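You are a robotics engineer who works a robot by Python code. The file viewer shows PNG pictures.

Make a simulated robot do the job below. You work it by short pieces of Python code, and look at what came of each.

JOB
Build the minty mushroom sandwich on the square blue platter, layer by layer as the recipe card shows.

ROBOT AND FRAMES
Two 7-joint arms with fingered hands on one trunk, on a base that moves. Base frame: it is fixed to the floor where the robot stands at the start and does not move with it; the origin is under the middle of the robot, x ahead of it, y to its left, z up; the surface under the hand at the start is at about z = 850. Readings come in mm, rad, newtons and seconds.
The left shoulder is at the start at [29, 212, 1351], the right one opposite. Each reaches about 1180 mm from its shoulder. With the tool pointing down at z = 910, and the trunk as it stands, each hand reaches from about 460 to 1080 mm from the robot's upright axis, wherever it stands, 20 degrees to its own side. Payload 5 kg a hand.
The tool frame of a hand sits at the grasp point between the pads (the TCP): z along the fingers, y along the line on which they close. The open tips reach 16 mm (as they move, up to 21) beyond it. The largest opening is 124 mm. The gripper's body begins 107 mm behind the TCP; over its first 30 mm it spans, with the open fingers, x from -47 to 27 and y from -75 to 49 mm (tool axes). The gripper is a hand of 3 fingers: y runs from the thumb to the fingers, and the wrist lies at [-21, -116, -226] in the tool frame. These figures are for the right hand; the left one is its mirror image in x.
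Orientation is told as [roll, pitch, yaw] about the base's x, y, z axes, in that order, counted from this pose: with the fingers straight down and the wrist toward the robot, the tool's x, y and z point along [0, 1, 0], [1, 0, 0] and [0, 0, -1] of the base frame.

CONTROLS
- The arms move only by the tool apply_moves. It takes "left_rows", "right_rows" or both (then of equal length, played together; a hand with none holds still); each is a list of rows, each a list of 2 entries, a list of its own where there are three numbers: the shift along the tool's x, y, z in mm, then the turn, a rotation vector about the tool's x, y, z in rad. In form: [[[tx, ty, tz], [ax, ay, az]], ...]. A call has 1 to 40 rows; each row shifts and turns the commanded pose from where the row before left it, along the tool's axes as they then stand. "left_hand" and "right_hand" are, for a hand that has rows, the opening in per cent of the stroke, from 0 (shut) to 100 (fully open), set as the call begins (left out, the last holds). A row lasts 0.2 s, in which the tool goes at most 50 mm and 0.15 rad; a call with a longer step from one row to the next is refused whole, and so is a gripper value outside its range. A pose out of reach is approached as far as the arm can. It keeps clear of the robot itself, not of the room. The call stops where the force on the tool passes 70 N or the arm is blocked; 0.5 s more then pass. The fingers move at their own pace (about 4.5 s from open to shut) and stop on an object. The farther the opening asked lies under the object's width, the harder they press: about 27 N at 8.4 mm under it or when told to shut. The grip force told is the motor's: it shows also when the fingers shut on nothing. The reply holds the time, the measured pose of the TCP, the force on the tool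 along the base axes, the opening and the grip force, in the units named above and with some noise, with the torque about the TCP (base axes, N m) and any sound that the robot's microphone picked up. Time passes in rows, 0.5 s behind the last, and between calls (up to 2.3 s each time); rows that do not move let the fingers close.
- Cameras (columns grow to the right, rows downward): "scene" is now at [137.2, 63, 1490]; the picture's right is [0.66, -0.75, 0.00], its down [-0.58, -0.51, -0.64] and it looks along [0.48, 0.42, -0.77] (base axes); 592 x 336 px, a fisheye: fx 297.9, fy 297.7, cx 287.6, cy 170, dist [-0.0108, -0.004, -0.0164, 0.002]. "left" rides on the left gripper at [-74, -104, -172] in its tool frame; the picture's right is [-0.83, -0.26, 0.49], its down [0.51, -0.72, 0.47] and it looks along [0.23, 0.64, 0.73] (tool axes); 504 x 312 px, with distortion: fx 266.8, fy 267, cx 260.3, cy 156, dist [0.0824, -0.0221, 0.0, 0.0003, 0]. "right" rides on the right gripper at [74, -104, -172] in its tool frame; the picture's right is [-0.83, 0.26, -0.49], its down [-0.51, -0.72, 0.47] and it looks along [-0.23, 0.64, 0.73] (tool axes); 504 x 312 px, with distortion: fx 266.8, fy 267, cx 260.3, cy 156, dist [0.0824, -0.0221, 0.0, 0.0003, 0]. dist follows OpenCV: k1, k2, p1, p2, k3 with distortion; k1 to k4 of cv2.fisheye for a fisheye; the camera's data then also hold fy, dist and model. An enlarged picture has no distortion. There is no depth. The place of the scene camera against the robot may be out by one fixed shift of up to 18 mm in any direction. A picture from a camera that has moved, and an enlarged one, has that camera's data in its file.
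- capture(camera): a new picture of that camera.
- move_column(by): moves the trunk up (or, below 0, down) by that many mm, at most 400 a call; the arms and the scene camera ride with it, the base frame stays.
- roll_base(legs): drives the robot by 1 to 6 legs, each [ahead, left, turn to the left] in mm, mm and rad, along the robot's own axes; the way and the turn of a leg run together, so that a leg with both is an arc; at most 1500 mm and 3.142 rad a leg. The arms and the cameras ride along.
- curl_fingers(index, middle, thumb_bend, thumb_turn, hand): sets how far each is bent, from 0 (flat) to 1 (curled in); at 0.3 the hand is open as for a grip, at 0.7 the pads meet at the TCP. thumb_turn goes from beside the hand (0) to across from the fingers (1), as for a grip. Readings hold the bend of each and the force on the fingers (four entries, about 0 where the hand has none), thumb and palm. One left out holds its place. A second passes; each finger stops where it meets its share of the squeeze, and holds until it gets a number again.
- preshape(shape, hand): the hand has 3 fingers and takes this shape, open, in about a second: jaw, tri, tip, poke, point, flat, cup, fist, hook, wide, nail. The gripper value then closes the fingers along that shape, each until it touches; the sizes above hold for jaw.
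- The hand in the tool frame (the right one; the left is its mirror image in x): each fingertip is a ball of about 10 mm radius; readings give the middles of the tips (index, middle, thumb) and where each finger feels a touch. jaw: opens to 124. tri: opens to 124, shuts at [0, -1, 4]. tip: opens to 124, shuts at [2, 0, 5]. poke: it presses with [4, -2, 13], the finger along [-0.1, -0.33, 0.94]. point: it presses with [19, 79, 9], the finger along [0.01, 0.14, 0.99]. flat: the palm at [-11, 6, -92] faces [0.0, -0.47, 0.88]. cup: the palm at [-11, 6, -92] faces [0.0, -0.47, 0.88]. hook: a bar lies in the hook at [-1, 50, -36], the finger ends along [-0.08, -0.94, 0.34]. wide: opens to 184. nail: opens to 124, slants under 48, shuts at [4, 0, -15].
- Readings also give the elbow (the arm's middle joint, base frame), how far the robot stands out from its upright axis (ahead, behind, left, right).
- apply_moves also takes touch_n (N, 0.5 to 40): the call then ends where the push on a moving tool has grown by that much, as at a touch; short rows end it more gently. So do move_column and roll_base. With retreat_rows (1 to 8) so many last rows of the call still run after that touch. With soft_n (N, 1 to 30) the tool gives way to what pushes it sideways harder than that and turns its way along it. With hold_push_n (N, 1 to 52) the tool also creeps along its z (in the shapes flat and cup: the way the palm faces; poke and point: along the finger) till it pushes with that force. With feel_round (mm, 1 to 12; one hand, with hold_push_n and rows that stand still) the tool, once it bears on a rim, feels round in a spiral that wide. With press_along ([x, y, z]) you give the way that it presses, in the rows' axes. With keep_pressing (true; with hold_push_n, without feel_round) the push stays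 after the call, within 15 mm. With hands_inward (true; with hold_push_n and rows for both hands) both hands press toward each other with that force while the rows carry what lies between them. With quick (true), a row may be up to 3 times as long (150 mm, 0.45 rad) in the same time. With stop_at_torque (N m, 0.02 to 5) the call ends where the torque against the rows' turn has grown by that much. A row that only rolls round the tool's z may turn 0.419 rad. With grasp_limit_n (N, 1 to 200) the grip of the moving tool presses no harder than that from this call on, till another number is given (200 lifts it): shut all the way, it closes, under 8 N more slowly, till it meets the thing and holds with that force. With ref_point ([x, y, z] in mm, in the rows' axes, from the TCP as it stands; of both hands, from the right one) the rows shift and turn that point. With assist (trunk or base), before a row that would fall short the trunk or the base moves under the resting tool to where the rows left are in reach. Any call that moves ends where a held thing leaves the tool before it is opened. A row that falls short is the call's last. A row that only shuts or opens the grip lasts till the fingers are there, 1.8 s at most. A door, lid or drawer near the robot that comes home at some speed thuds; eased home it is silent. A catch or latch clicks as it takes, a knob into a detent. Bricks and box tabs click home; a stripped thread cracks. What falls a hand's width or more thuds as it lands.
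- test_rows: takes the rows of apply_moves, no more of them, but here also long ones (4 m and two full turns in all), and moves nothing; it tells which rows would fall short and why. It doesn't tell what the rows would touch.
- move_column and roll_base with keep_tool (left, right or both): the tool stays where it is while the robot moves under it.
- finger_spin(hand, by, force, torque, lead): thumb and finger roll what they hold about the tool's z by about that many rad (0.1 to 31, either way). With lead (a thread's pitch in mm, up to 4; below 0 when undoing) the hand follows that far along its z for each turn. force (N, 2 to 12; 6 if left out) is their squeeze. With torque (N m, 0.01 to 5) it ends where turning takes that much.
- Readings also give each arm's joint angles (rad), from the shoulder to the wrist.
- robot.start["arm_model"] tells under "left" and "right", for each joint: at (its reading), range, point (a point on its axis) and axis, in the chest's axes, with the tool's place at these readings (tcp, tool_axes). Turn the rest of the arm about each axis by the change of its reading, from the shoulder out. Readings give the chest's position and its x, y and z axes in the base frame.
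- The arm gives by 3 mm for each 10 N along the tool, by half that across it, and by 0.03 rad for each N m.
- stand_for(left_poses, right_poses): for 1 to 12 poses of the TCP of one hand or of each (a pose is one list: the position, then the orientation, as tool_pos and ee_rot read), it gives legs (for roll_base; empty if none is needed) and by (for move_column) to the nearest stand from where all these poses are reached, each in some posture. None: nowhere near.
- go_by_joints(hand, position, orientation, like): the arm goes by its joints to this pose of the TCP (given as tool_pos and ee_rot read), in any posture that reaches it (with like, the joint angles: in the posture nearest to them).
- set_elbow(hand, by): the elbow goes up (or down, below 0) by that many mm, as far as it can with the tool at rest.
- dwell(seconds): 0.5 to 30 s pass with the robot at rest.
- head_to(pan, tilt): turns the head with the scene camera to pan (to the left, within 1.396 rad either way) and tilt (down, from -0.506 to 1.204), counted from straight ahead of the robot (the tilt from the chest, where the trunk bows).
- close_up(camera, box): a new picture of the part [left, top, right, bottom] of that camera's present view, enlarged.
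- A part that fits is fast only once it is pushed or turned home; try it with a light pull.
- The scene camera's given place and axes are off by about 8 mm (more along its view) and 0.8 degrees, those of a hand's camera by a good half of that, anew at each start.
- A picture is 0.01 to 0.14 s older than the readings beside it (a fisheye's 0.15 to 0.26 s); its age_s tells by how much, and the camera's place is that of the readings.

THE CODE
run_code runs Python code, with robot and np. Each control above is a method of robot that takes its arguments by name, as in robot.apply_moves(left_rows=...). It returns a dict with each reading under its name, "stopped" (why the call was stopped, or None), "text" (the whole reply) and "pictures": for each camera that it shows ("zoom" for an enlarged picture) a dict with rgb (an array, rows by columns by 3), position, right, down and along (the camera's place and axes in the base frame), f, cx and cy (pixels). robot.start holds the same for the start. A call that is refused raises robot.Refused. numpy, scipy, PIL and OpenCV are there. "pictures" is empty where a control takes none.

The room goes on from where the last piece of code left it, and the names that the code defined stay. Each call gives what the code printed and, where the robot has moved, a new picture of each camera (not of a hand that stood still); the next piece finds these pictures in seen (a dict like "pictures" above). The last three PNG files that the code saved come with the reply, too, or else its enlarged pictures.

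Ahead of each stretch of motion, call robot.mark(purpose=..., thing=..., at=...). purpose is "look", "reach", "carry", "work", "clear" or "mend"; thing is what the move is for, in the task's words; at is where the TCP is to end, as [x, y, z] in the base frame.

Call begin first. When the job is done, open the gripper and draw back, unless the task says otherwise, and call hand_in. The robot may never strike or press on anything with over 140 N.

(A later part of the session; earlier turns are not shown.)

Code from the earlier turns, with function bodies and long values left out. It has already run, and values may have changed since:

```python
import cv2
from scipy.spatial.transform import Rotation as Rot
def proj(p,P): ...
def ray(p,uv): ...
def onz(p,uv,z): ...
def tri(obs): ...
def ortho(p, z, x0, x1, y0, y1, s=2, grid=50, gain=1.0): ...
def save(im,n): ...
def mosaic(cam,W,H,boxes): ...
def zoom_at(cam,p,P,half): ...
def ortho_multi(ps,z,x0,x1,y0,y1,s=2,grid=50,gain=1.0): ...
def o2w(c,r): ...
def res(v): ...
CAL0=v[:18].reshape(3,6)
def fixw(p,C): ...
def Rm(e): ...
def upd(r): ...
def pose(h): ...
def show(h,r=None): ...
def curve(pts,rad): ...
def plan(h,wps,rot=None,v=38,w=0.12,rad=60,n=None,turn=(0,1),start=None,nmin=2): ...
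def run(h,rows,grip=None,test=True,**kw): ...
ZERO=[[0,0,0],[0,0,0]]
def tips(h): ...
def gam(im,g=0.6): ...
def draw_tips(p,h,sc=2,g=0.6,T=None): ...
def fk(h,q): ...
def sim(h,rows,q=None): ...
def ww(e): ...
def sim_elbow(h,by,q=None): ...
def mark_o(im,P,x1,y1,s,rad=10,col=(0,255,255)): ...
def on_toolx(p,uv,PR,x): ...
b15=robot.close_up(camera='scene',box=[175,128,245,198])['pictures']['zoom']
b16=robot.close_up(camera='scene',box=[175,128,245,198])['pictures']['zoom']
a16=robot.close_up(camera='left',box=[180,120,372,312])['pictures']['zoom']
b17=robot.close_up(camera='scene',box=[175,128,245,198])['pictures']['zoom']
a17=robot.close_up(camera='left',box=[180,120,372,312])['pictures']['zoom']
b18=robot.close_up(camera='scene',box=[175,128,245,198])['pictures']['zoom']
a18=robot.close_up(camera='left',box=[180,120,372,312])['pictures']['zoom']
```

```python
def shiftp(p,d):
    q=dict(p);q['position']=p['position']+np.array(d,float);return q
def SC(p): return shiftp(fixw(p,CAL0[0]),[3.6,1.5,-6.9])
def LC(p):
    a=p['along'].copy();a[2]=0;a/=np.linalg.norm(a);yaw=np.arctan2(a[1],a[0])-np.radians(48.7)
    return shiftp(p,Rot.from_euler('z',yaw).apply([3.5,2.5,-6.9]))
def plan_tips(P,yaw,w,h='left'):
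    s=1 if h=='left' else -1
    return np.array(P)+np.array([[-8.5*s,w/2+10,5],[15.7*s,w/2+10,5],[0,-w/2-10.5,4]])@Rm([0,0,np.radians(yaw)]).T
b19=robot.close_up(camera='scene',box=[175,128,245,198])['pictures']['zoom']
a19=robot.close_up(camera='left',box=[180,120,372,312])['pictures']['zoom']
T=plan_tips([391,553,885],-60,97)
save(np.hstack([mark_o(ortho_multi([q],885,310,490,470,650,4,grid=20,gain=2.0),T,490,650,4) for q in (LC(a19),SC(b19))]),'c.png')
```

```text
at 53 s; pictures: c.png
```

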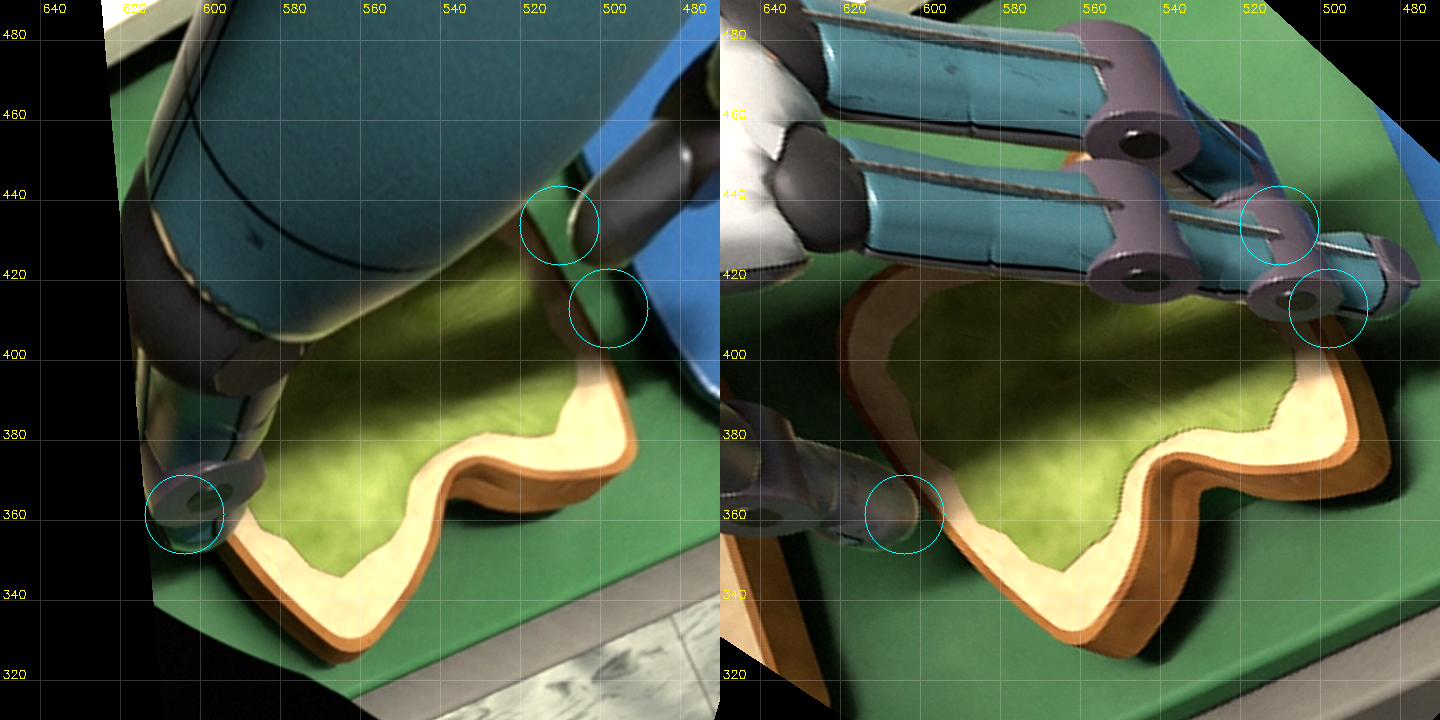

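```python
im=draw_tips(a16,'left',sc=6,g=0.45,T=[])[1150:1750,1400:2200]
im2=draw_tips(b16,'left',sc=4,g=0.45,T=[])[1400:2000,500:1800]
save(im,'a.png');save(im2,'b.png')
save(np.hstack([gam(ortho_multi([q],870,320,420,500,640,5,grid=10,gain=2.0),0.6) for q in (LC(a16),SC(b16))]),'c.png')
```

```text
at 53 s; pictures: a.png, b.png, c.png
```

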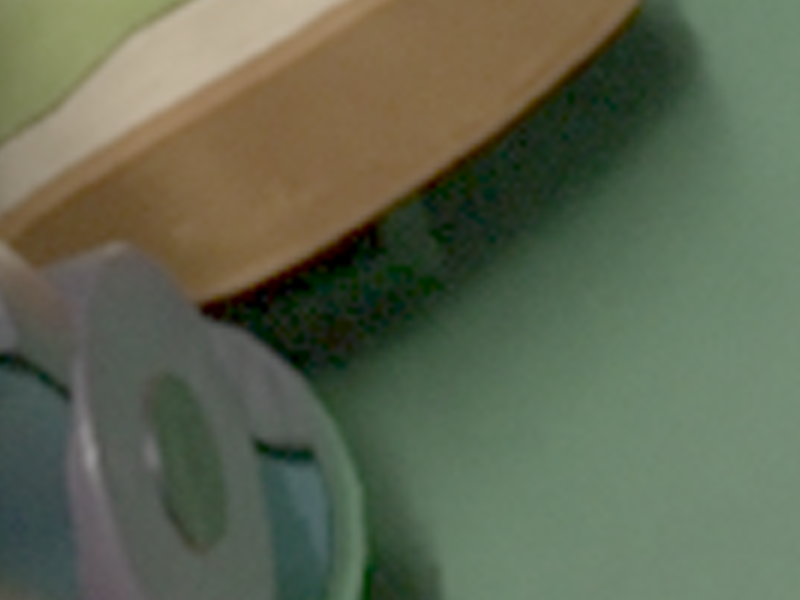

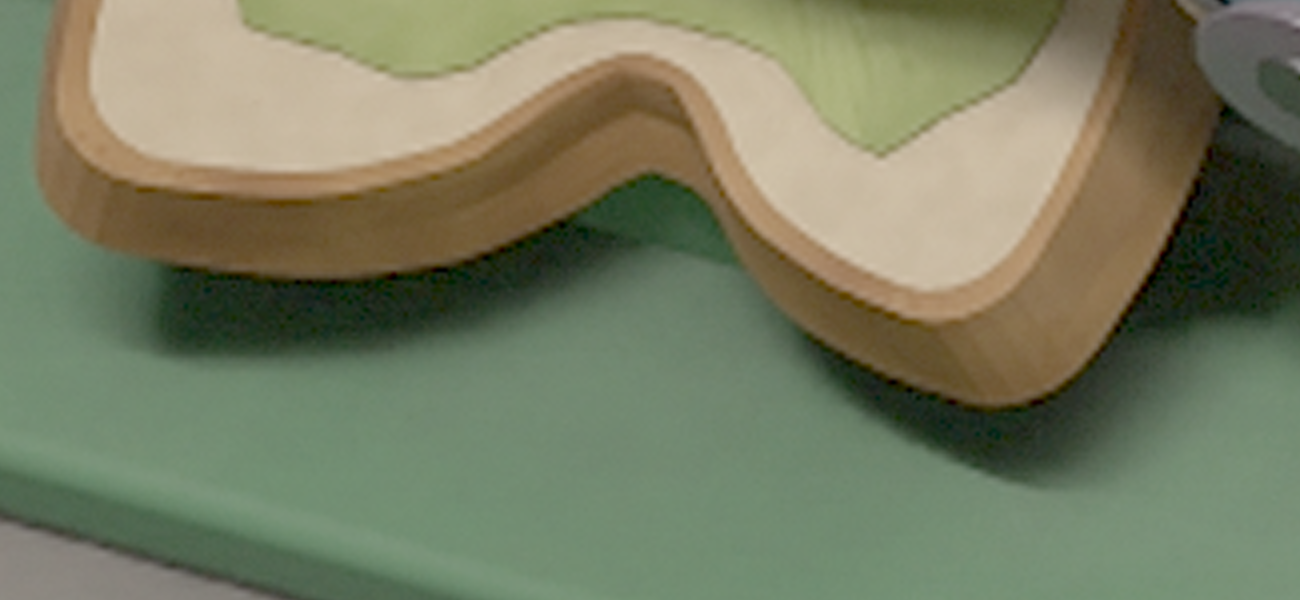

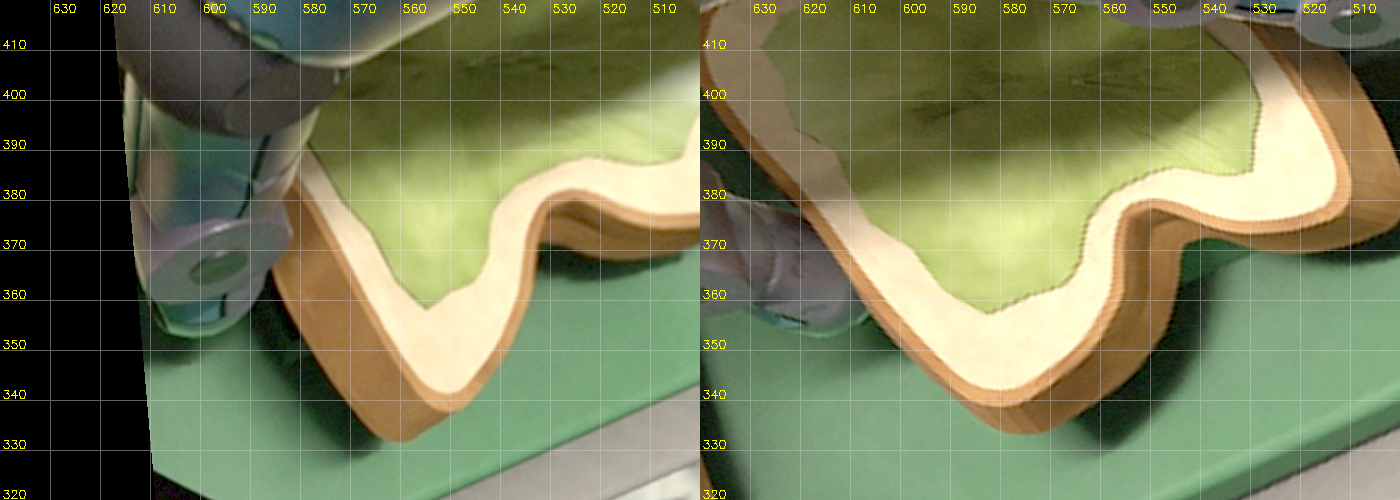

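```python
robot.mark(purpose='mend',thing='bread with mint side up',at=[387,555,879])
rows=plan('left',[[389.5,549,905],[389.5,549,885]],[0,0,np.radians(-57)],v=6,rad=5)
r=run('left',[ZERO]+rows,grip=100,grasp_limit_n=10)
b20=robot.close_up(camera='scene',box=[175,128,245,198])['pictures']['zoom']
r=run('left',[ZERO],grip=71,test=False);print(tips('left'))
b21=robot.close_up(camera='scene',box=[175,128,245,198])['pictures']['zoom']
rows=plan('left',[[386.5,555,879.3]],[0,-0.008,np.radians(-57)],n=3)
r=run('left',rows,test=False);print(tips('left'))
b22=robot.close_up(camera='scene',box=[175,128,245,198])['pictures']['zoom']
a22=robot.close_up(camera='left',box=[180,120,372,312])['pictures']['zoom']
save(np.hstack([draw_tips(q,'left',sc=1.0,T=[]) for q in (b20,b21,b22)]),'b.png');save(draw_tips(a22,'left'),'a.png')
```

```text
t 54.8 stopped None {'tool_pos': [389.5, 550.0, 886.0], 'ee_rot': [-0.004, 0.0, -1.001], 'force': [0.9, 0.2, -0.2], 'ft_torque': [-0.02, -0.01, 0.0], 'gripper_width': 117.9, 'grasp_force': 0.1, 'shape': 'jaw', 'bend': [0.31, 0.3, 0.33, 0.97], 'finger forces': [0.0, 0.1, 0.1, 0.0, 0.1, 0.0], 'fingertips': [[-8.7, 69.8, 4.4], [16.3, 71.0, 4.8], [0.2, -73.3, 1.9]], 'joint angles': [-0.103, 0.67, 0.627, 1.887, 1.393, -1.637, -1.138], 'elbow': [-62.7, 527.7, 1001.4]} []
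  elbow w 510
t 56.5 stopped None {'tool_pos': [386.2, 550.2, 885.4], 'ee_rot': [-0.004, 0.002, -1.001], 'force': [-2.0, 1.0, 1.7], 'mean force': [-0.33, 0.44, 0.27], 'ft_torque': [0.06, 0.03, -0.01], 'gripper_width': 87.1, 'grasp_force': 4.8, 'shape': 'jaw', 'bend': [0.42, 0.42, 0.42, 0.99], 'finger forces': [0.1, 0.0, 0.1, 0.0, 2.1, 0.0], 'fingertips': [[-7.6, 51.7, 4.8], [16.9, 52.1, 5.3], [-0.3, -50.3, 4.1]], 'touch': [None, None, [0.0, -45.0, 10.9]], 'joint angles': [-0.103, 0.672, 0.628, 1.888, 1.391, -1.639, -1.138], 'elbow': [-62.7, 527.7, 1001.4]} []
  elbow w 510
[[407.67  502.566 880.527]
 [428.512 515.446 879.928]
 [358.794 592.389 881.402]]
t 57.6 stopped None {'tool_pos': [388.2, 554.1, 878.5], 'ee_rot': [0.007, -0.008, -0.99], 'force': [-1.8, -0.3, 1.0], 'ft_torque': [0.0, 0.01, 0.02], 'gripper_width': 87.0, 'grasp_force': 0.5, 'shape': 'jaw', 'bend': [0.42, 0.43, 0.42, 0.99], 'finger forces': [0.0, 0.1, 0.0, 0.0, 0.8, 0.0], 'fingertips': [[-7.9, 53.0, 4.4], [16.1, 50.9, 5.2], [-0.2, -52.5, 3.9]], 'touch': [None, None, [-1.6, -43.3, 4.2]], 'joint angles': [-0.105, 0.663, 0.63, 1.878, 1.386, -1.623, -1.154], 'elbow': [-65.2, 523.6, 999.1]} []
  elbow w 507
[[410.72  505.445 874.469]
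 [429.64  520.367 873.82 ]
 [359.267 597.869 874.179]]
at 58 s; pictures: scene, left, b.png, a.png
```

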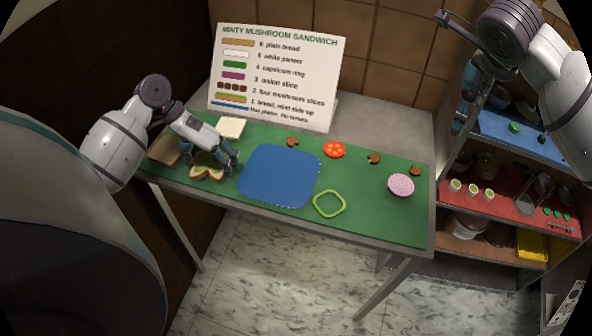

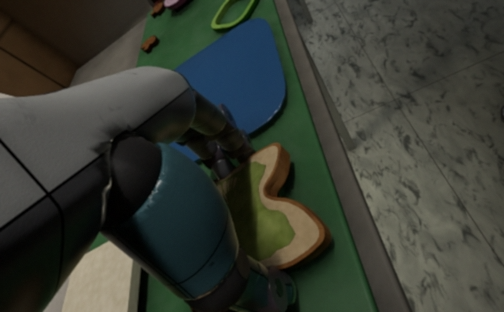

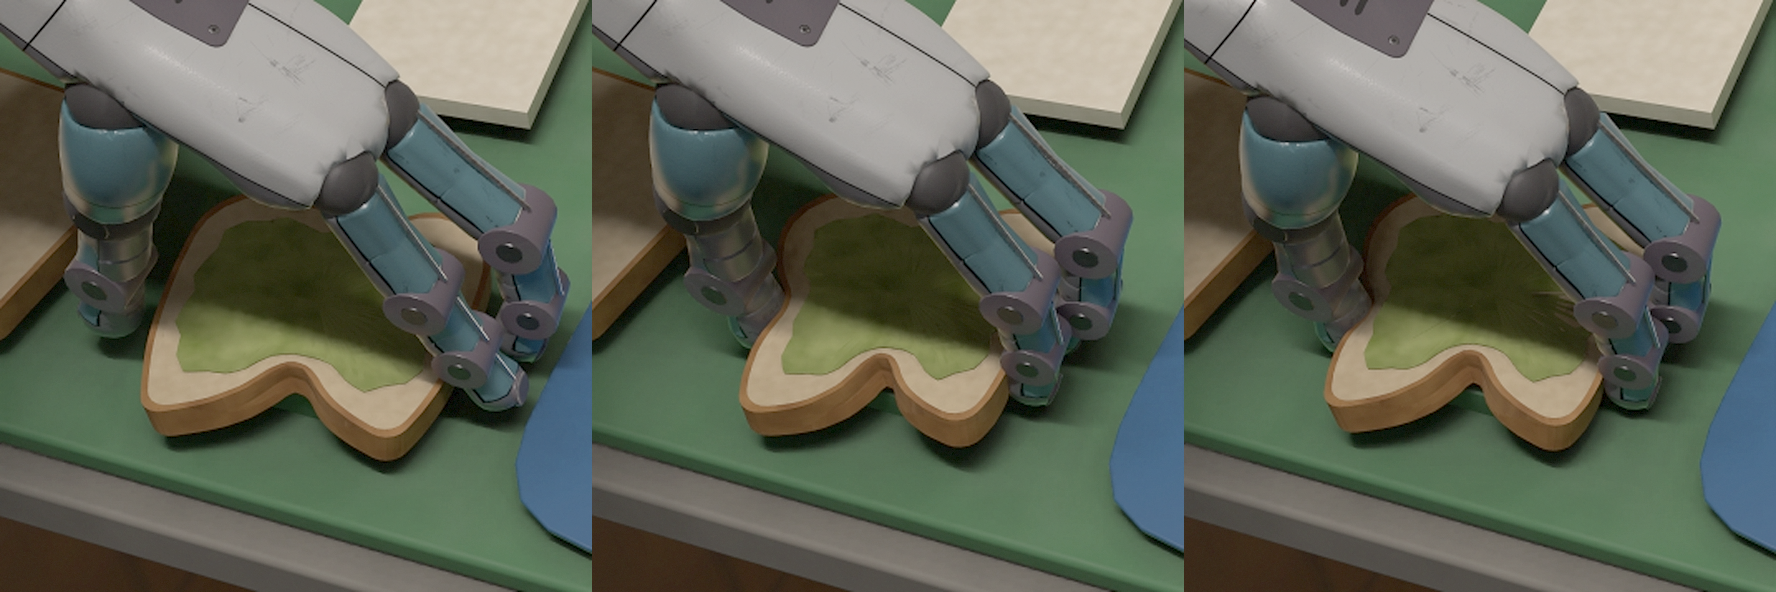

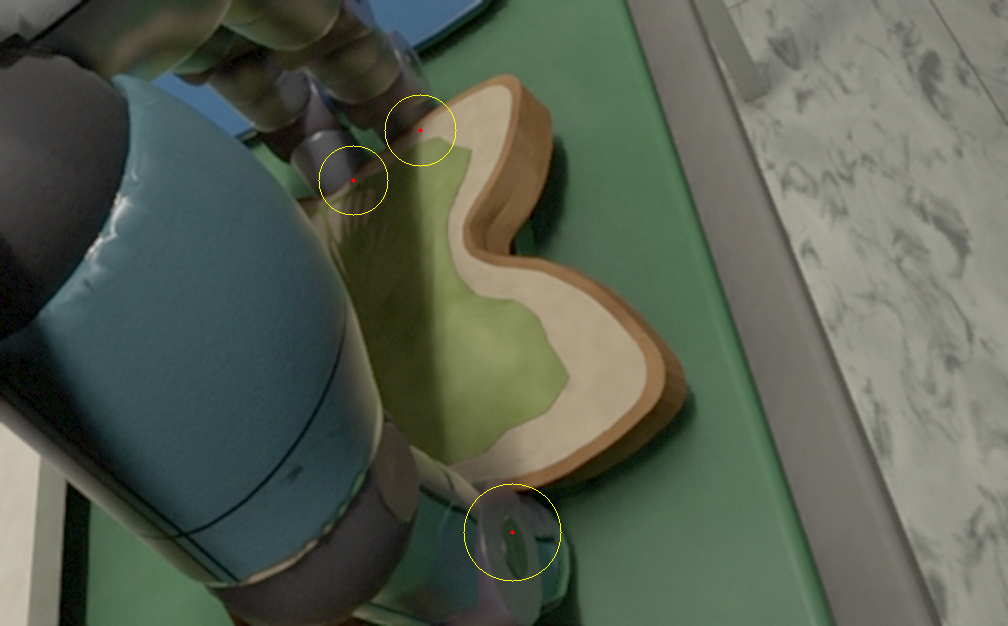

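```python
import time
def fem2d(E,mu,traj,T,L=106.,t=13.,b=100.,rho=260.,kc=None,R=10.5,rn=1.0,riser=34.,zr=874.4,nx=14,nz=4,snap=()):
    # my own half-slab model (mm, N, s); E and mu are arrays, run side by side
    E=np.array(E,float)[:,None]*1e-3;mu=np.array(mu,float)[:,None];B=len(E)
    X=np.array([[i*L/2/nx,zr+j*t/nz] for i in range(nx+1) for j in range(nz+1)]);N=len(X)
    idx=lambda i,j:i*(nz+1)+j;tr=[]
    for i in range(nx):
        for j in range(nz):
            a,b_,c,d=idx(i,j),idx(i+1,j),idx(i+1,j+1),idx(i,j+1)
            tr+=[[a,b_,c],[a,c,d]] if (i+j)%2 else [[a,b_,d],[b_,c,d]]
    tr=np.array(tr);Dm=np.stack([X[tr[:,1]]-X[tr[:,0]],X[tr[:,2]]-X[tr[:,0]]],-1);A=np.abs(np.linalg.det(Dm))/2;Di=np.linalg.inv(Dm)
    G=np.zeros((2,len(tr),N))
    for k in range(2):
        for e,(i0,i1,i2) in enumerate(tr): G[k,e,i1]+=Di[e,0,k];G[k,e,i2]+=Di[e,1,k];G[k,e,i0]-=Di[e,0,k]+Di[e,1,k]
    xc=X[tr].mean(1)[:,0];wd=np.minimum(b*0.85,16+2.0*(L/2-xc));V=A*wd
    m=np.zeros(N);np.add.at(m,tr.ravel(),np.repeat(A/3,3));m*=b*rho*1e-12
    x=np.tile(X[:,0],(B,1));z=np.tile(X[:,1],(B,1));vx=0*x;vz=0*x;dt=1.2e-4
    sh=E/2.4;la=E*0.25;kc=0.6;ts=0*x;tr_=0*x;out=[];shots=[];Gx,Gz=G;GxT=Gx.T.copy();GzT=Gz.T.copy()
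    prev=traj(0);n=int(T/dt)
    for s in range(n):
        tt=s*dt;cur=traj(tt);cx,cz,ang=cur;cv=[(cur[i]-prev[i])/dt for i in range(3)];prev=cur
        a=x@GxT;bb=x@GzT;c=z@GxT;d=z@GzT
        th1=a+d;th2=c-bb;r=np.hypot(th1,th2);co=th1/r;si=th2/r;k=la*(r-2)-2*sh
        fx=-((2*sh*a+k*co)*V)@Gx-((2*sh*bb-k*si)*V)@Gz;fz=-((2*sh*c+k*si)*V)@Gx-((2*sh*d+k*co)*V)@Gz-m*9810
        ax,az=np.sin(ang),np.cos(ang);dx=x-cx;dz=z-cz;l=np.maximum(dx*ax+dz*az,0);ex=dx-l*ax;ez=dz-l*az;dd=np.hypot(ex,ez);nx_,nz_=ex/dd,ez/dd
        fn=kc*np.maximum(R+rn-dd,0)
        ux=vx-cv[0]-cv[2]*dz;uz=vz-cv[1]+cv[2]*dx
        ts=np.clip(ts-kc*(ux*nz_-uz*nx_)*dt,-mu*fn,mu*fn)
        gx=fn*nx_+ts*nz_;gz=fn*nz_-ts*nx_;fx+=gx;fz+=gz
        fr=kc*np.maximum(np.where(x<riser,zr,861.5)-z,0);tr_=np.clip(tr_-kc*vx*dt,-0.6*fr,0.6*fr);fz+=fr;fx+=tr_
        vx=(vx+fx/m*dt)*(1-25*dt);vz=(vz+fz/m*dt)*(1-25*dt);vx[:,:nz+1]=0
        x=x+vx*dt;z=z+vz*dt
        if s%int(0.1/dt)==0: out.append((tt,cz,z[:,0]-zr,-gx.sum(1),gz.sum(1)));shots.append((x.copy(),z.copy(),cur))
    return out,shots,tr
def mk(keys):
    K=np.array(keys,float)
    return lambda t:(np.interp(t,K[:,0],K[:,1])/2+10.5,np.interp(t,K[:,0],K[:,2]),np.radians(np.interp(t,K[:,0],K[:,3])))
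Es=[6,6,6,12,12,12,25,25,25,50,50,50];mus=[.5,.8,1.2]*4
t0=time.time()
o,sh,trg=fem2d(Es,mus,mk([[0,110,874.2,15],[.1,110,874.2,15],[.6,93,874.2,25],[.8,93,874.2,25],[2.3,93,919,25]]),2.3)
print(time.time()-t0)
np.set_printoptions(precision=2,suppress=True,linewidth=220)
for tt,cz,zc,H,Vv in o[6::2]:print(round(tt,1),round(cz-874.2),zc.round(0),H)
```

```text
2.89493465423584
0.6 0 [-0. -0. -0. -0. -0. -0. 12. 12. 12. 15. 15. 15.] [0.43 0.43 0.43 0.75 0.75 0.75 0.96 0.94 0.94 1.21 1.22 1.21]
0.8 0 [-0. -0. -0. -0. -0. -0. 14. 14. 14. 16. 16. 16.] [0.43 0.43 0.43 0.75 0.75 0.75 0.77 0.78 0.78 1.18 1.18 1.18]
1.0 6 [-0. -0. -0. -0. -0. -0. 20. 20. 20. 21. 22. 22.] [0.43 0.43 0.42 0.71 0.72 0.72 0.77 0.77 0.77 1.2  1.19 1.19]
1.2 12 [-0. -0. -0. -0. -0. -0. 26. 26. 26. 27. 27. 27.] [0.38 0.38 0.38 0.62 0.63 0.63 0.77 0.77 0.77 1.2  1.2  1.2 ]
1.4 18 [-0. -0. -0. -0. -0. -0. 32. 32. 32. 33. 33. 33.] [0.29 0.29 0.29 0.47 0.5  0.51 0.77 0.77 0.77 1.2  1.2  1.2 ]
1.6 24 [-0. -0. -0. -0. -0. -0. 38. 38. 38. 39. 39. 39.] [0.16 0.16 0.15 0.37 0.37 0.37 0.77 0.77 0.77 1.2  1.2  1.2 ]
1.8 30 [ 0. -0. -0. -0. -0. -0. 44. 44. 44. 45. 45. 45.] [0.05 0.1  0.1  0.18 0.18 0.18 0.77 0.77 0.77 1.2  1.2  1.2 ]
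2.0 36 [-0.  0.  1. -0.  1.  3. 50. 50. 50. 51. 51. 51.] [-0.   -0.   -0.   -0.   -0.   -0.    0.77  0.77  0.77  1.2   1.2   1.2 ]
2.2 42 [-0. -0. -0. -0. -0. -0. 56. 56. 56. 57. 57. 57.] [-0.   -0.   -0.   -0.   -0.   -0.    0.77  0.77  0.77  1.2   1.2   1.2 ]
at 58 s; pictures: none, as the robot has not moved
```

```python
def ang(g): return np.interp(g,[30,60,80,93,104,124],[38,33,28,22,15,5])
def keys(L): return [[t,g,z,ang(g)] for t,g,z in L]
def drawshots(sh,tr,cols,steps,name):
    S=2.0;W=int(150*S);H=int(110*S);im=np.full((H*len(cols),W*len(steps),3),255,np.uint8)
    for r_,c in enumerate(cols):
        for k,s in enumerate(steps):
            x,z,cur=sh[min(s,len(sh)-1)];f=lambda a,b:(int(k*W+W/2+a*S),int(r_*H+H-(b-858)*S))
            cv2.rectangle(im,f(-34,874.4),f(34,861.5),(80,160,80),-1)
            for sg in(1,-1):
                for t_ in tr: cv2.polylines(im,[np.array([f(sg*x[c,i],z[c,i]) for i in t_])],True,(180,120,40),1)
                cv2.circle(im,f(sg*cur[0],cur[1]),int(10.5*S),(0,0,200),1)
                cv2.line(im,f(sg*cur[0],cur[1]),f(sg*(cur[0]+25*np.sin(cur[2])),cur[1]+25*np.cos(cur[2])),(0,0,200),1)
    save(im,name)
Es=[4,4,4,7,7,7,10,10,10,14,14,14]
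z0=872.8
plans={'A follow':[[0,110,z0],[.1,110,z0],[.5,94,z0],[1.0,88,z0+14],[1.5,72,z0+26],[2.0,55,z0+35],[2.4,45,z0+42],[3.2,45,z0+75]],
'B early':[[0,110,z0],[.1,110,z0],[.5,92,z0],[1.0,76,z0+10],[1.5,60,z0+18],[2.0,45,z0+24],[3.2,45,z0+75]],
'C mid':[[0,110,z0],[.1,110,z0],[.5,92,z0],[1.0,78,z0+12],[1.5,62,z0+22],[2.0,62,z0+35],[3.2,62,z0+75]],
'D squeeze':[[0,110,z0],[.1,110,z0],[.9,76,z0],[1.3,76,z0],[3.2,76,z0+60]],
'E tight':[[0,110,z0],[.1,110,z0],[.5,94,z0],[1.0,84,z0+14],[1.5,60,z0+26],[2.0,32,z0+33],[3.2,32,z0+75]]}
RES={}
for n,pl in plans.items():
    o,sh,trg=fem2d(Es,mus,mk(keys(pl)),3.3);RES[n]=sh
    print(n,'final lift of centre',o[-1][2].round(0),'maxH',np.max([q[3] for q in o],0))
drawshots(RES['A follow'],trg,[4,8,10],[5,10,15,20,24,32],'a.png')
drawshots(RES['B early'],trg,[4,8,10],[5,10,15,20,24,32],'b.png')
drawshots(RES['D squeeze'],trg,[4,8,10],[5,10,15,20,24,32],'c.png')
```

```text
A follow final lift of centre [-0. -0. -0. -0. -0. -0. -0. -0. 33. 37. 35. 35.] maxH [0.37 0.37 0.37 0.49 0.49 0.51 0.65 0.66 0.67 0.83 0.85 0.85]
B early final lift of centre [-0. -0. -0. -0. 48. 48. 48. 49. 49. 49. 50. 50.] maxH [0.5  0.5  0.5  0.66 0.68 0.68 0.89 0.91 0.91 1.17 1.22 1.22]
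C mid final lift of centre [-0. -0. -0. -0. 48. 45. 52. 52. 47. 52. 52. 49.] maxH [0.47 0.48 0.49 0.62 0.65 0.65 0.83 0.86 0.87 1.09 1.14 1.15]
D squeeze final lift of centre [-0. -0. -0. -0. -0. -0. -0. 39. 34. 44. 40. 35.] maxH [0.49 0.48 0.48 0.7  0.7  0.7  0.95 0.95 0.95 1.27 1.28 1.28]
E tight final lift of centre [-0. -0. -0. -0. -0. -0. -0. 36. 35. -0. 38. 36.] maxH [0.45 0.46 0.46 0.53 0.62 0.65 0.71 0.79 0.82 0.91 1.01 1.06]
at 58 s; pictures: a.png, b.png, c.png
```

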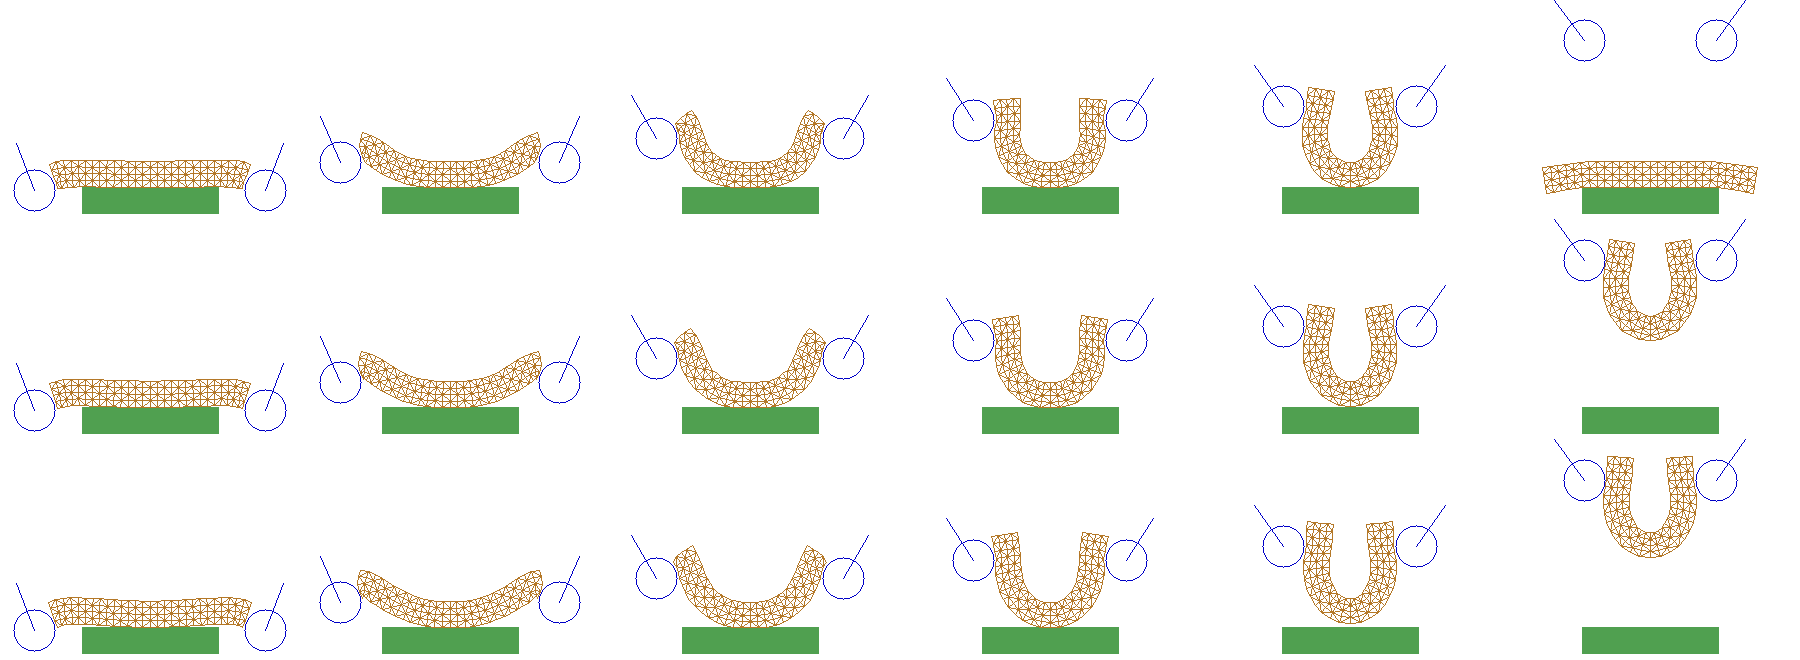

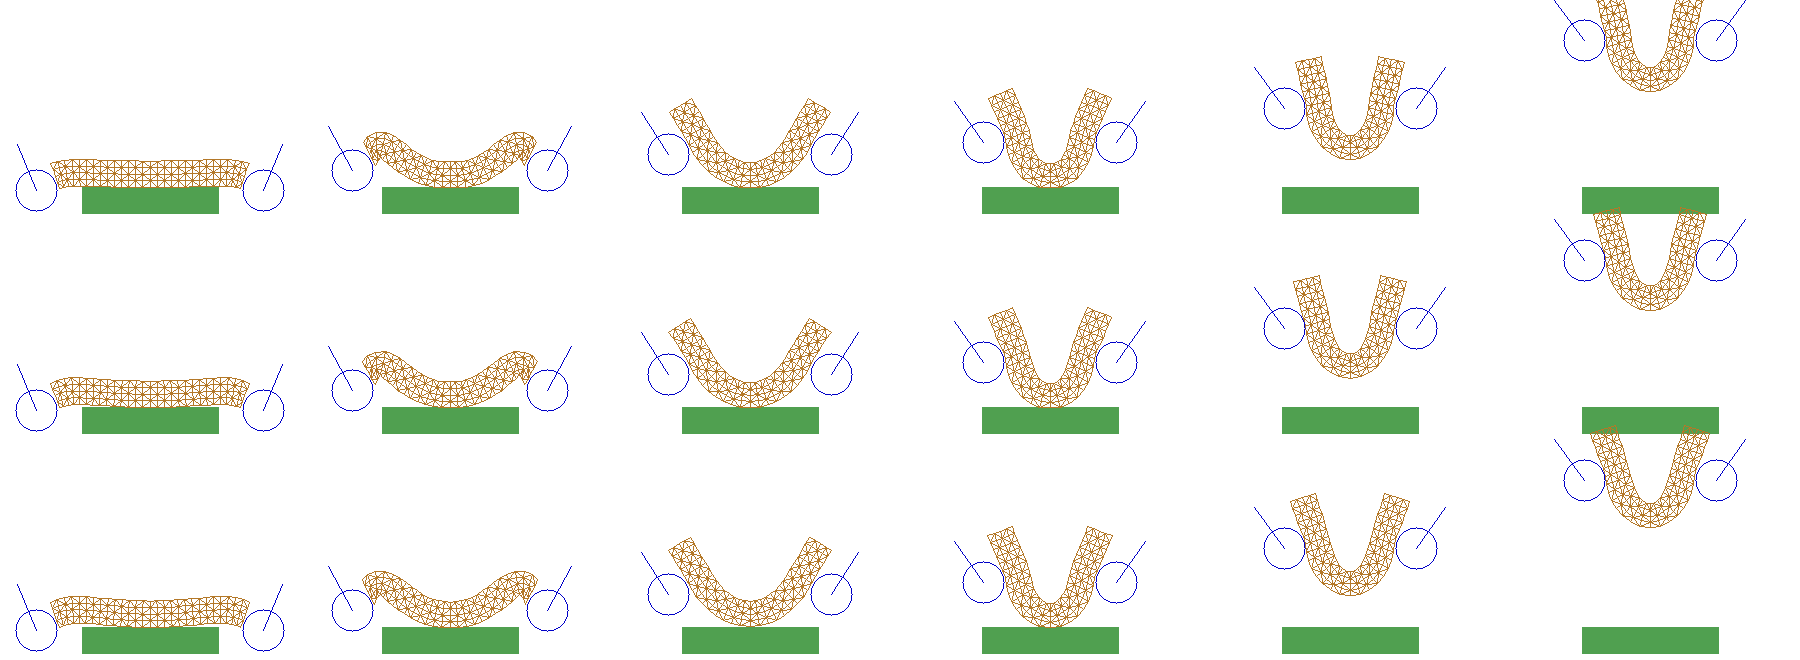

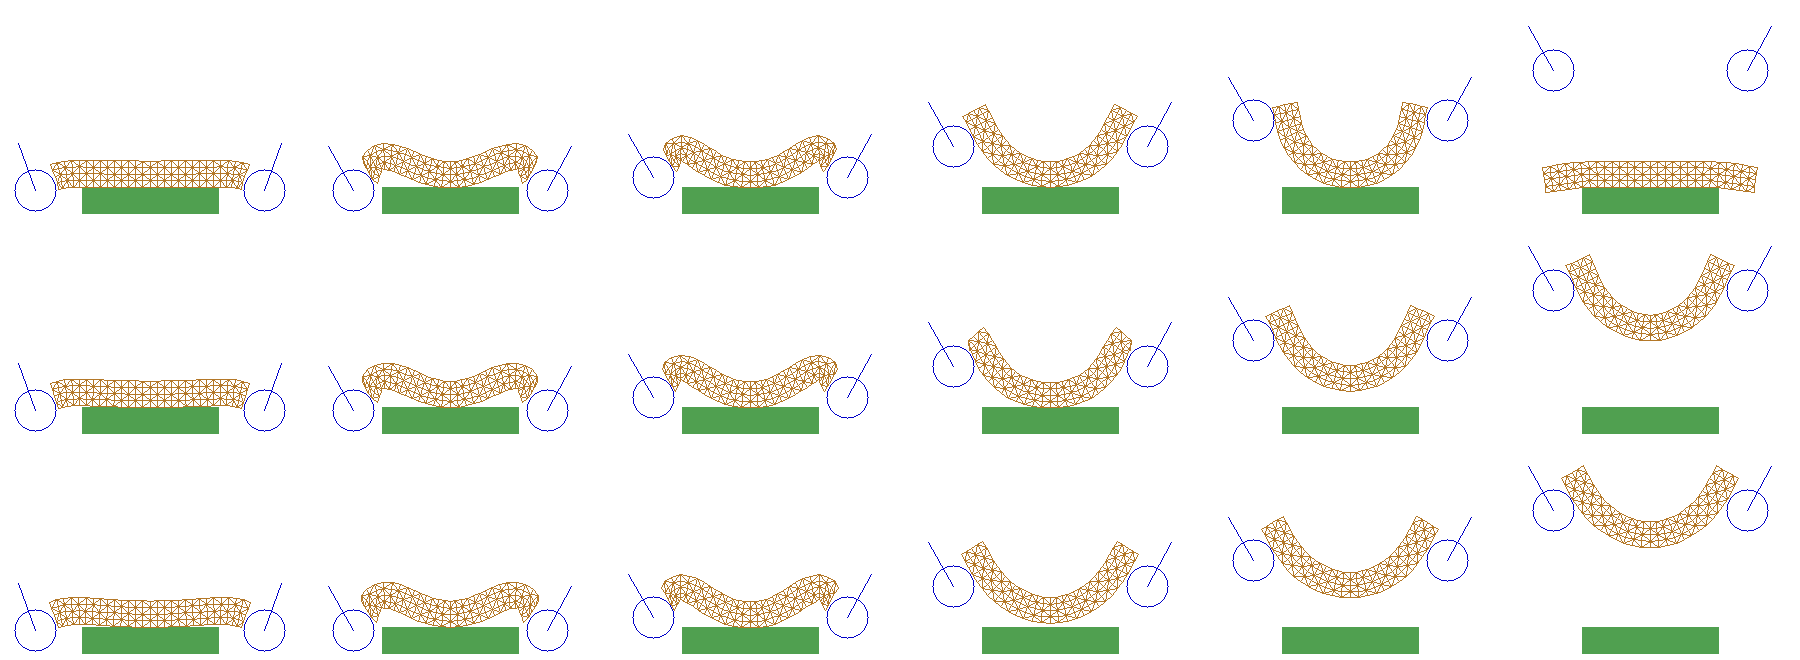

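```python
z0=874.0
Es=[5,5,5,7,7,7,10,10,10,14,14,14]
def angi(g): return np.interp(g,[30,60,85,100,124],[10,5,0,-20,-25])
plans={'C':[[0,110,0],[.1,110,0],[.5,92,0],[1.0,78,11],[1.5,62,20],[2.0,62,35],[2.8,62,70]],
'F':[[0,110,0],[.1,110,0],[.6,86,0],[1.0,76,11],[1.5,62,14],[2.0,62,35],[2.8,62,70]],
'G':[[0,110,0],[.1,110,0],[.6,86,0],[1.0,76,11],[1.7,52,16],[2.0,52,30],[2.8,52,70]],
'H':[[0,110,0],[.1,110,0],[.5,92,0],[1.0,78,11],[1.7,52,24],[2.0,52,35],[2.8,52,70]]}
for n,pl in plans.items():
  for an,af in(('in',ang),('index',angi)):
    o,sh,trg=fem2d(Es,mus,mk([[t,g,z0+z,af(g)] for t,g,z in pl]),2.9,L=104);RES[n+an]=sh
    print(n,an,o[-1][2].round(0),'maxH',np.max([q[3] for q in o],0)[1::3])
drawshots(RES['Fin'],trg,[4,8,10],[6,10,12,15,20,28],'a.png')
drawshots(RES['Findex'],trg,[4,8,10],[6,10,12,15,20,28],'b.png')
```

```text
C in [-0. -0. -0. -0. 45. 41. 48. 48. 43. 49. 48. 45.] maxH [0.53 0.66 0.86 1.14]
C index [ -0.  -0.  -0.  -0.  -0.  -0. 103. 105. 106. 107.  35.  33.] maxH [5.21 5.21 5.21 5.21]
F in [-0. -0. 50. 52. 52. 52. 53. 53. 53. 54. 52. 55.] maxH [0.55 0.7  0.92 1.22]
F index [ -0.  -0.  -0.  -0.  -0.  -0. 101. 105. 106. 108.  37.  34.] maxH [5.21 5.21 5.21 5.21]
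G in [-0. 45. 45. 51. 48. 47. 52. 50. 49. 52. 50. 50.] maxH [0.55 0.7  0.92 1.22]
G index [ -0.  -0.  -0.  -0.  -0.  -0. 103. 109. 110. 111.  38.  43.] maxH [5.21 5.21 5.21 5.21]
H in [-0. -0. -0. -0. 42. 39. 44. 44. 40. 45. 44. 43.] maxH [0.56 0.66 0.86 1.14]
H index [ -0.  -0.  -0.  -0.  -0.  -0. 105. 109. 110. 110.  35.  35.] maxH [5.21 5.21 5.21 5.21]
at 58 s; pictures: a.png, b.png
```

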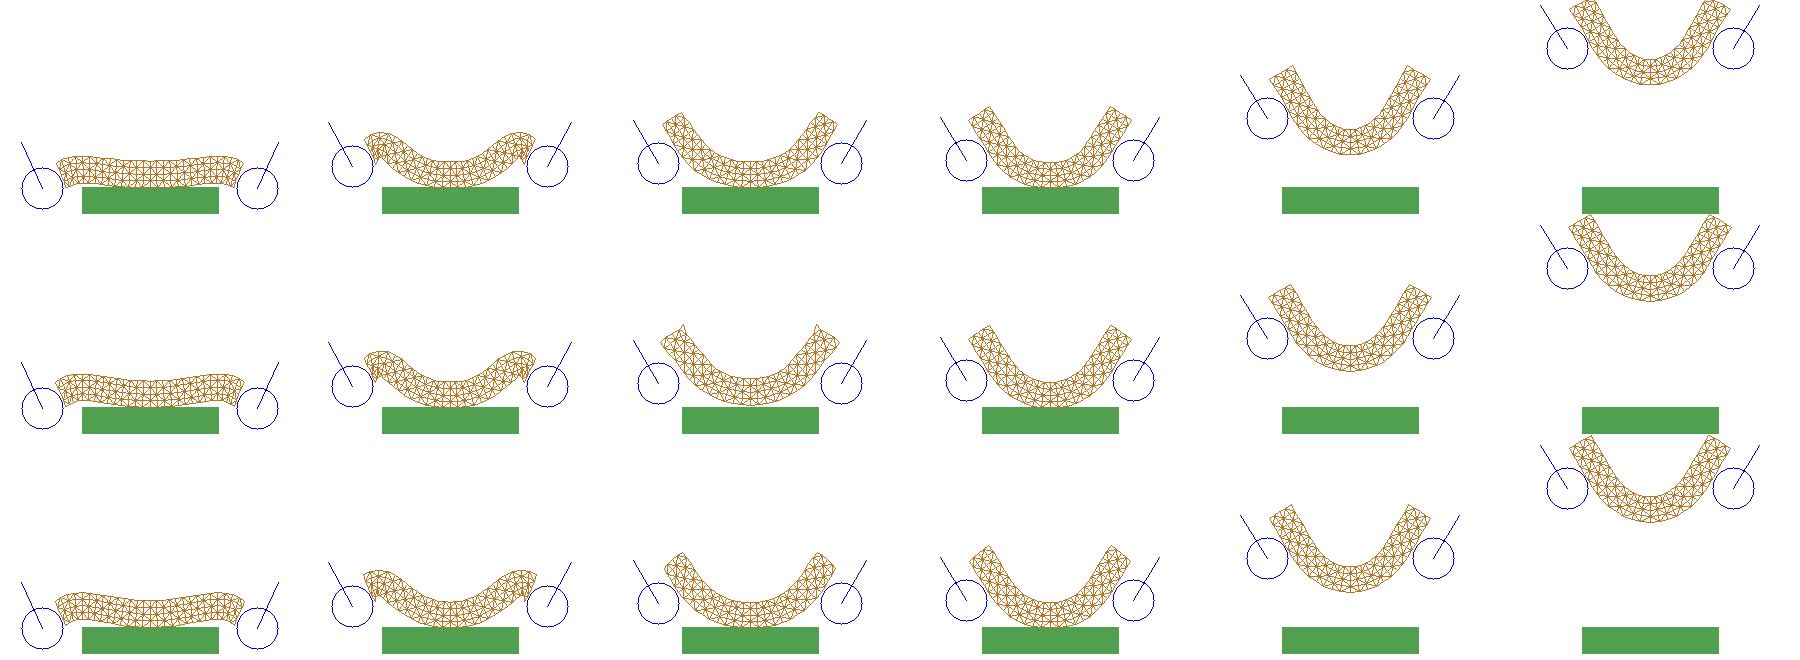

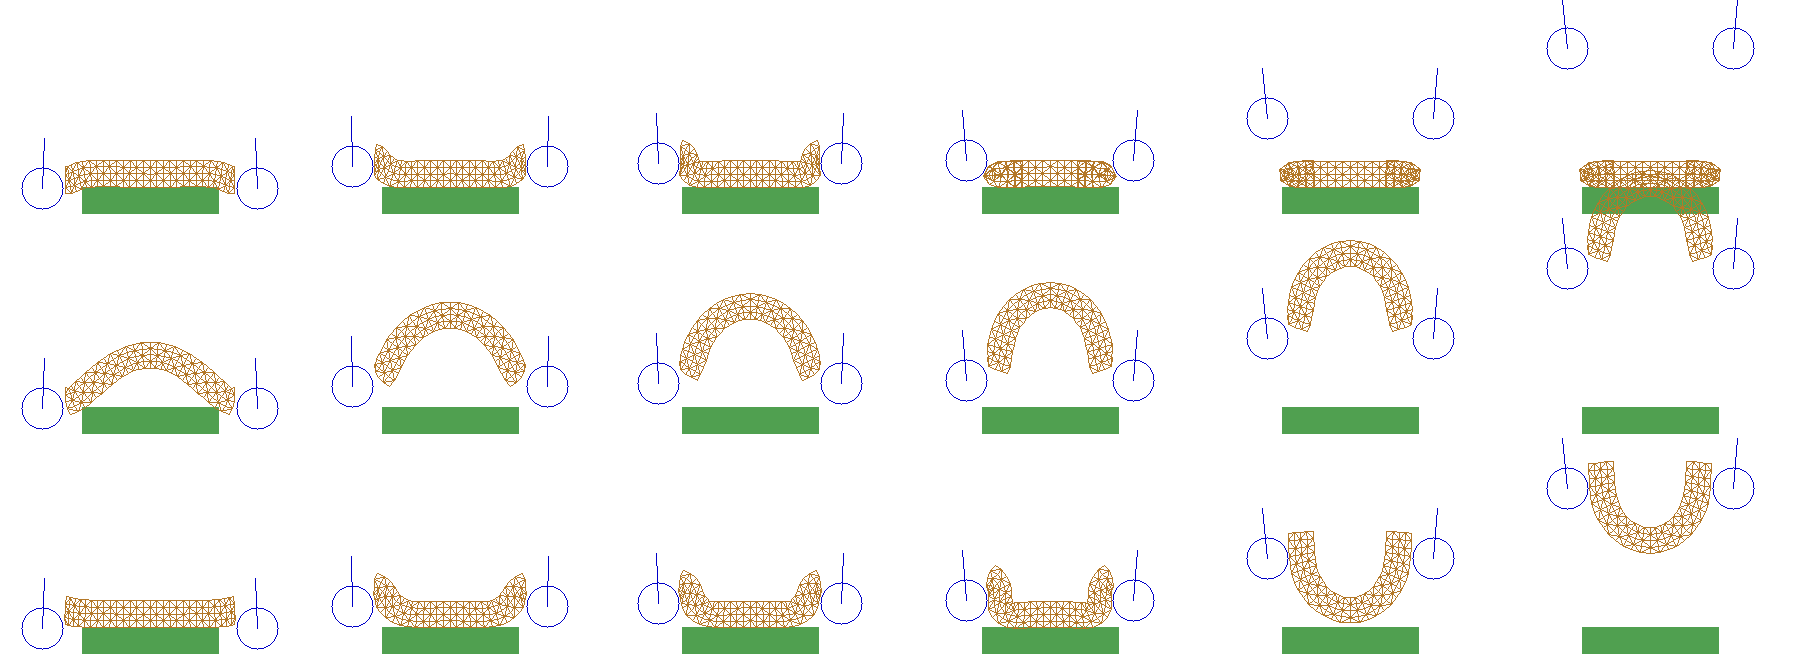

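```python
robot.mark(purpose='mend',thing='bread with mint side up',at=[380,556,879])
r=upd(robot.curl_fingers(index=0.26,middle=0.315,thumb_bend=0.37,thumb_turn=1.0,hand='left'));show('left',r)
r=run('left',plan('left',[[380.5,556.3,879]],[0,-0.012,np.radians(-64)],n=3));print(tips('left'))
def two(T=None,z=888,box=(310,490,470,650),sb=[175,128,245,198]):
    global aa,bb
    bb=robot.close_up(camera='scene',box=sb)['pictures']['zoom']
    aa=robot.close_up(camera='left',box=[180,120,372,312])['pictures']['zoom']
    T=tips('left') if T is None else T
    save(np.hstack([mark_o(ortho_multi([q],z,*box,4,grid=20,gain=2.0),T,box[1],box[3],4) for q in (LC(aa),SC(bb))]),'c.png')
    A=draw_tips(aa,'left',T=[]);B=draw_tips(bb,'left',sc=1.3,T=[])
    save(np.hstack([B[:A.shape[0]+100][100:],A[:,200:900]]),'a.png')
two(z=885)
```

```text
t 58.9 stopped None {'tool_pos': [388.4, 553.9, 878.3], 'ee_rot': [0.007, -0.009, -0.99], 'force': [0.2, 0.8, 0.3], 'mean force': [-0.08, 0.15, 0.63], 'ft_torque': [0.01, 0.02, 0.01], 'gripper_width': 110.8, 'grasp_force': 0.0, 'shape': 'fingers', 'bend': [0.35, 0.31, 0.38, 0.98], 'finger forces': [0.0, 0.1, 0.1, 0.0, 0.1, 0.0], 'fingertips': [[-8.3, 62.3, 5.1], [16.1, 69.7, 3.9], [0.8, -62.3, 4.0]], 'joint angles': [-0.105, 0.661, 0.63, 1.876, 1.386, -1.623, -1.155], 'elbow': [-67.6, 523.0, 1000.3]} []
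  elbow w 508
t 60.0 stopped None {'tool_pos': [381.3, 555.9, 880.0], 'ee_rot': [-0.006, -0.013, -1.116], 'force': [0.1, -1.2, 0.3], 'ft_torque': [-0.01, 0.02, 0.01], 'gripper_width': 119.0, 'grasp_force': 0.1, 'shape': 'fingers', 'bend': [0.31, 0.31, 0.38, 0.98], 'finger forces': [0.1, 0.1, 0.0, 0.0, 0.0, 0.0], 'fingertips': [[-8.9, 71.5, 3.5], [16.1, 69.7, 3.9], [-0.1, -61.9, 2.2]], 'joint angles': [-0.105, 0.698, 0.613, 1.843, 1.445, -1.676, -1.25], 'elbow': [-60.4, 535.7, 1010.8]} []
  elbow w 517
[[404.71 487.71 877.48]
 [426.38 500.31 876.91]
 [354.02 611.43 877.  ]]
at 60 s; pictures: scene, left, c.png, a.png
```

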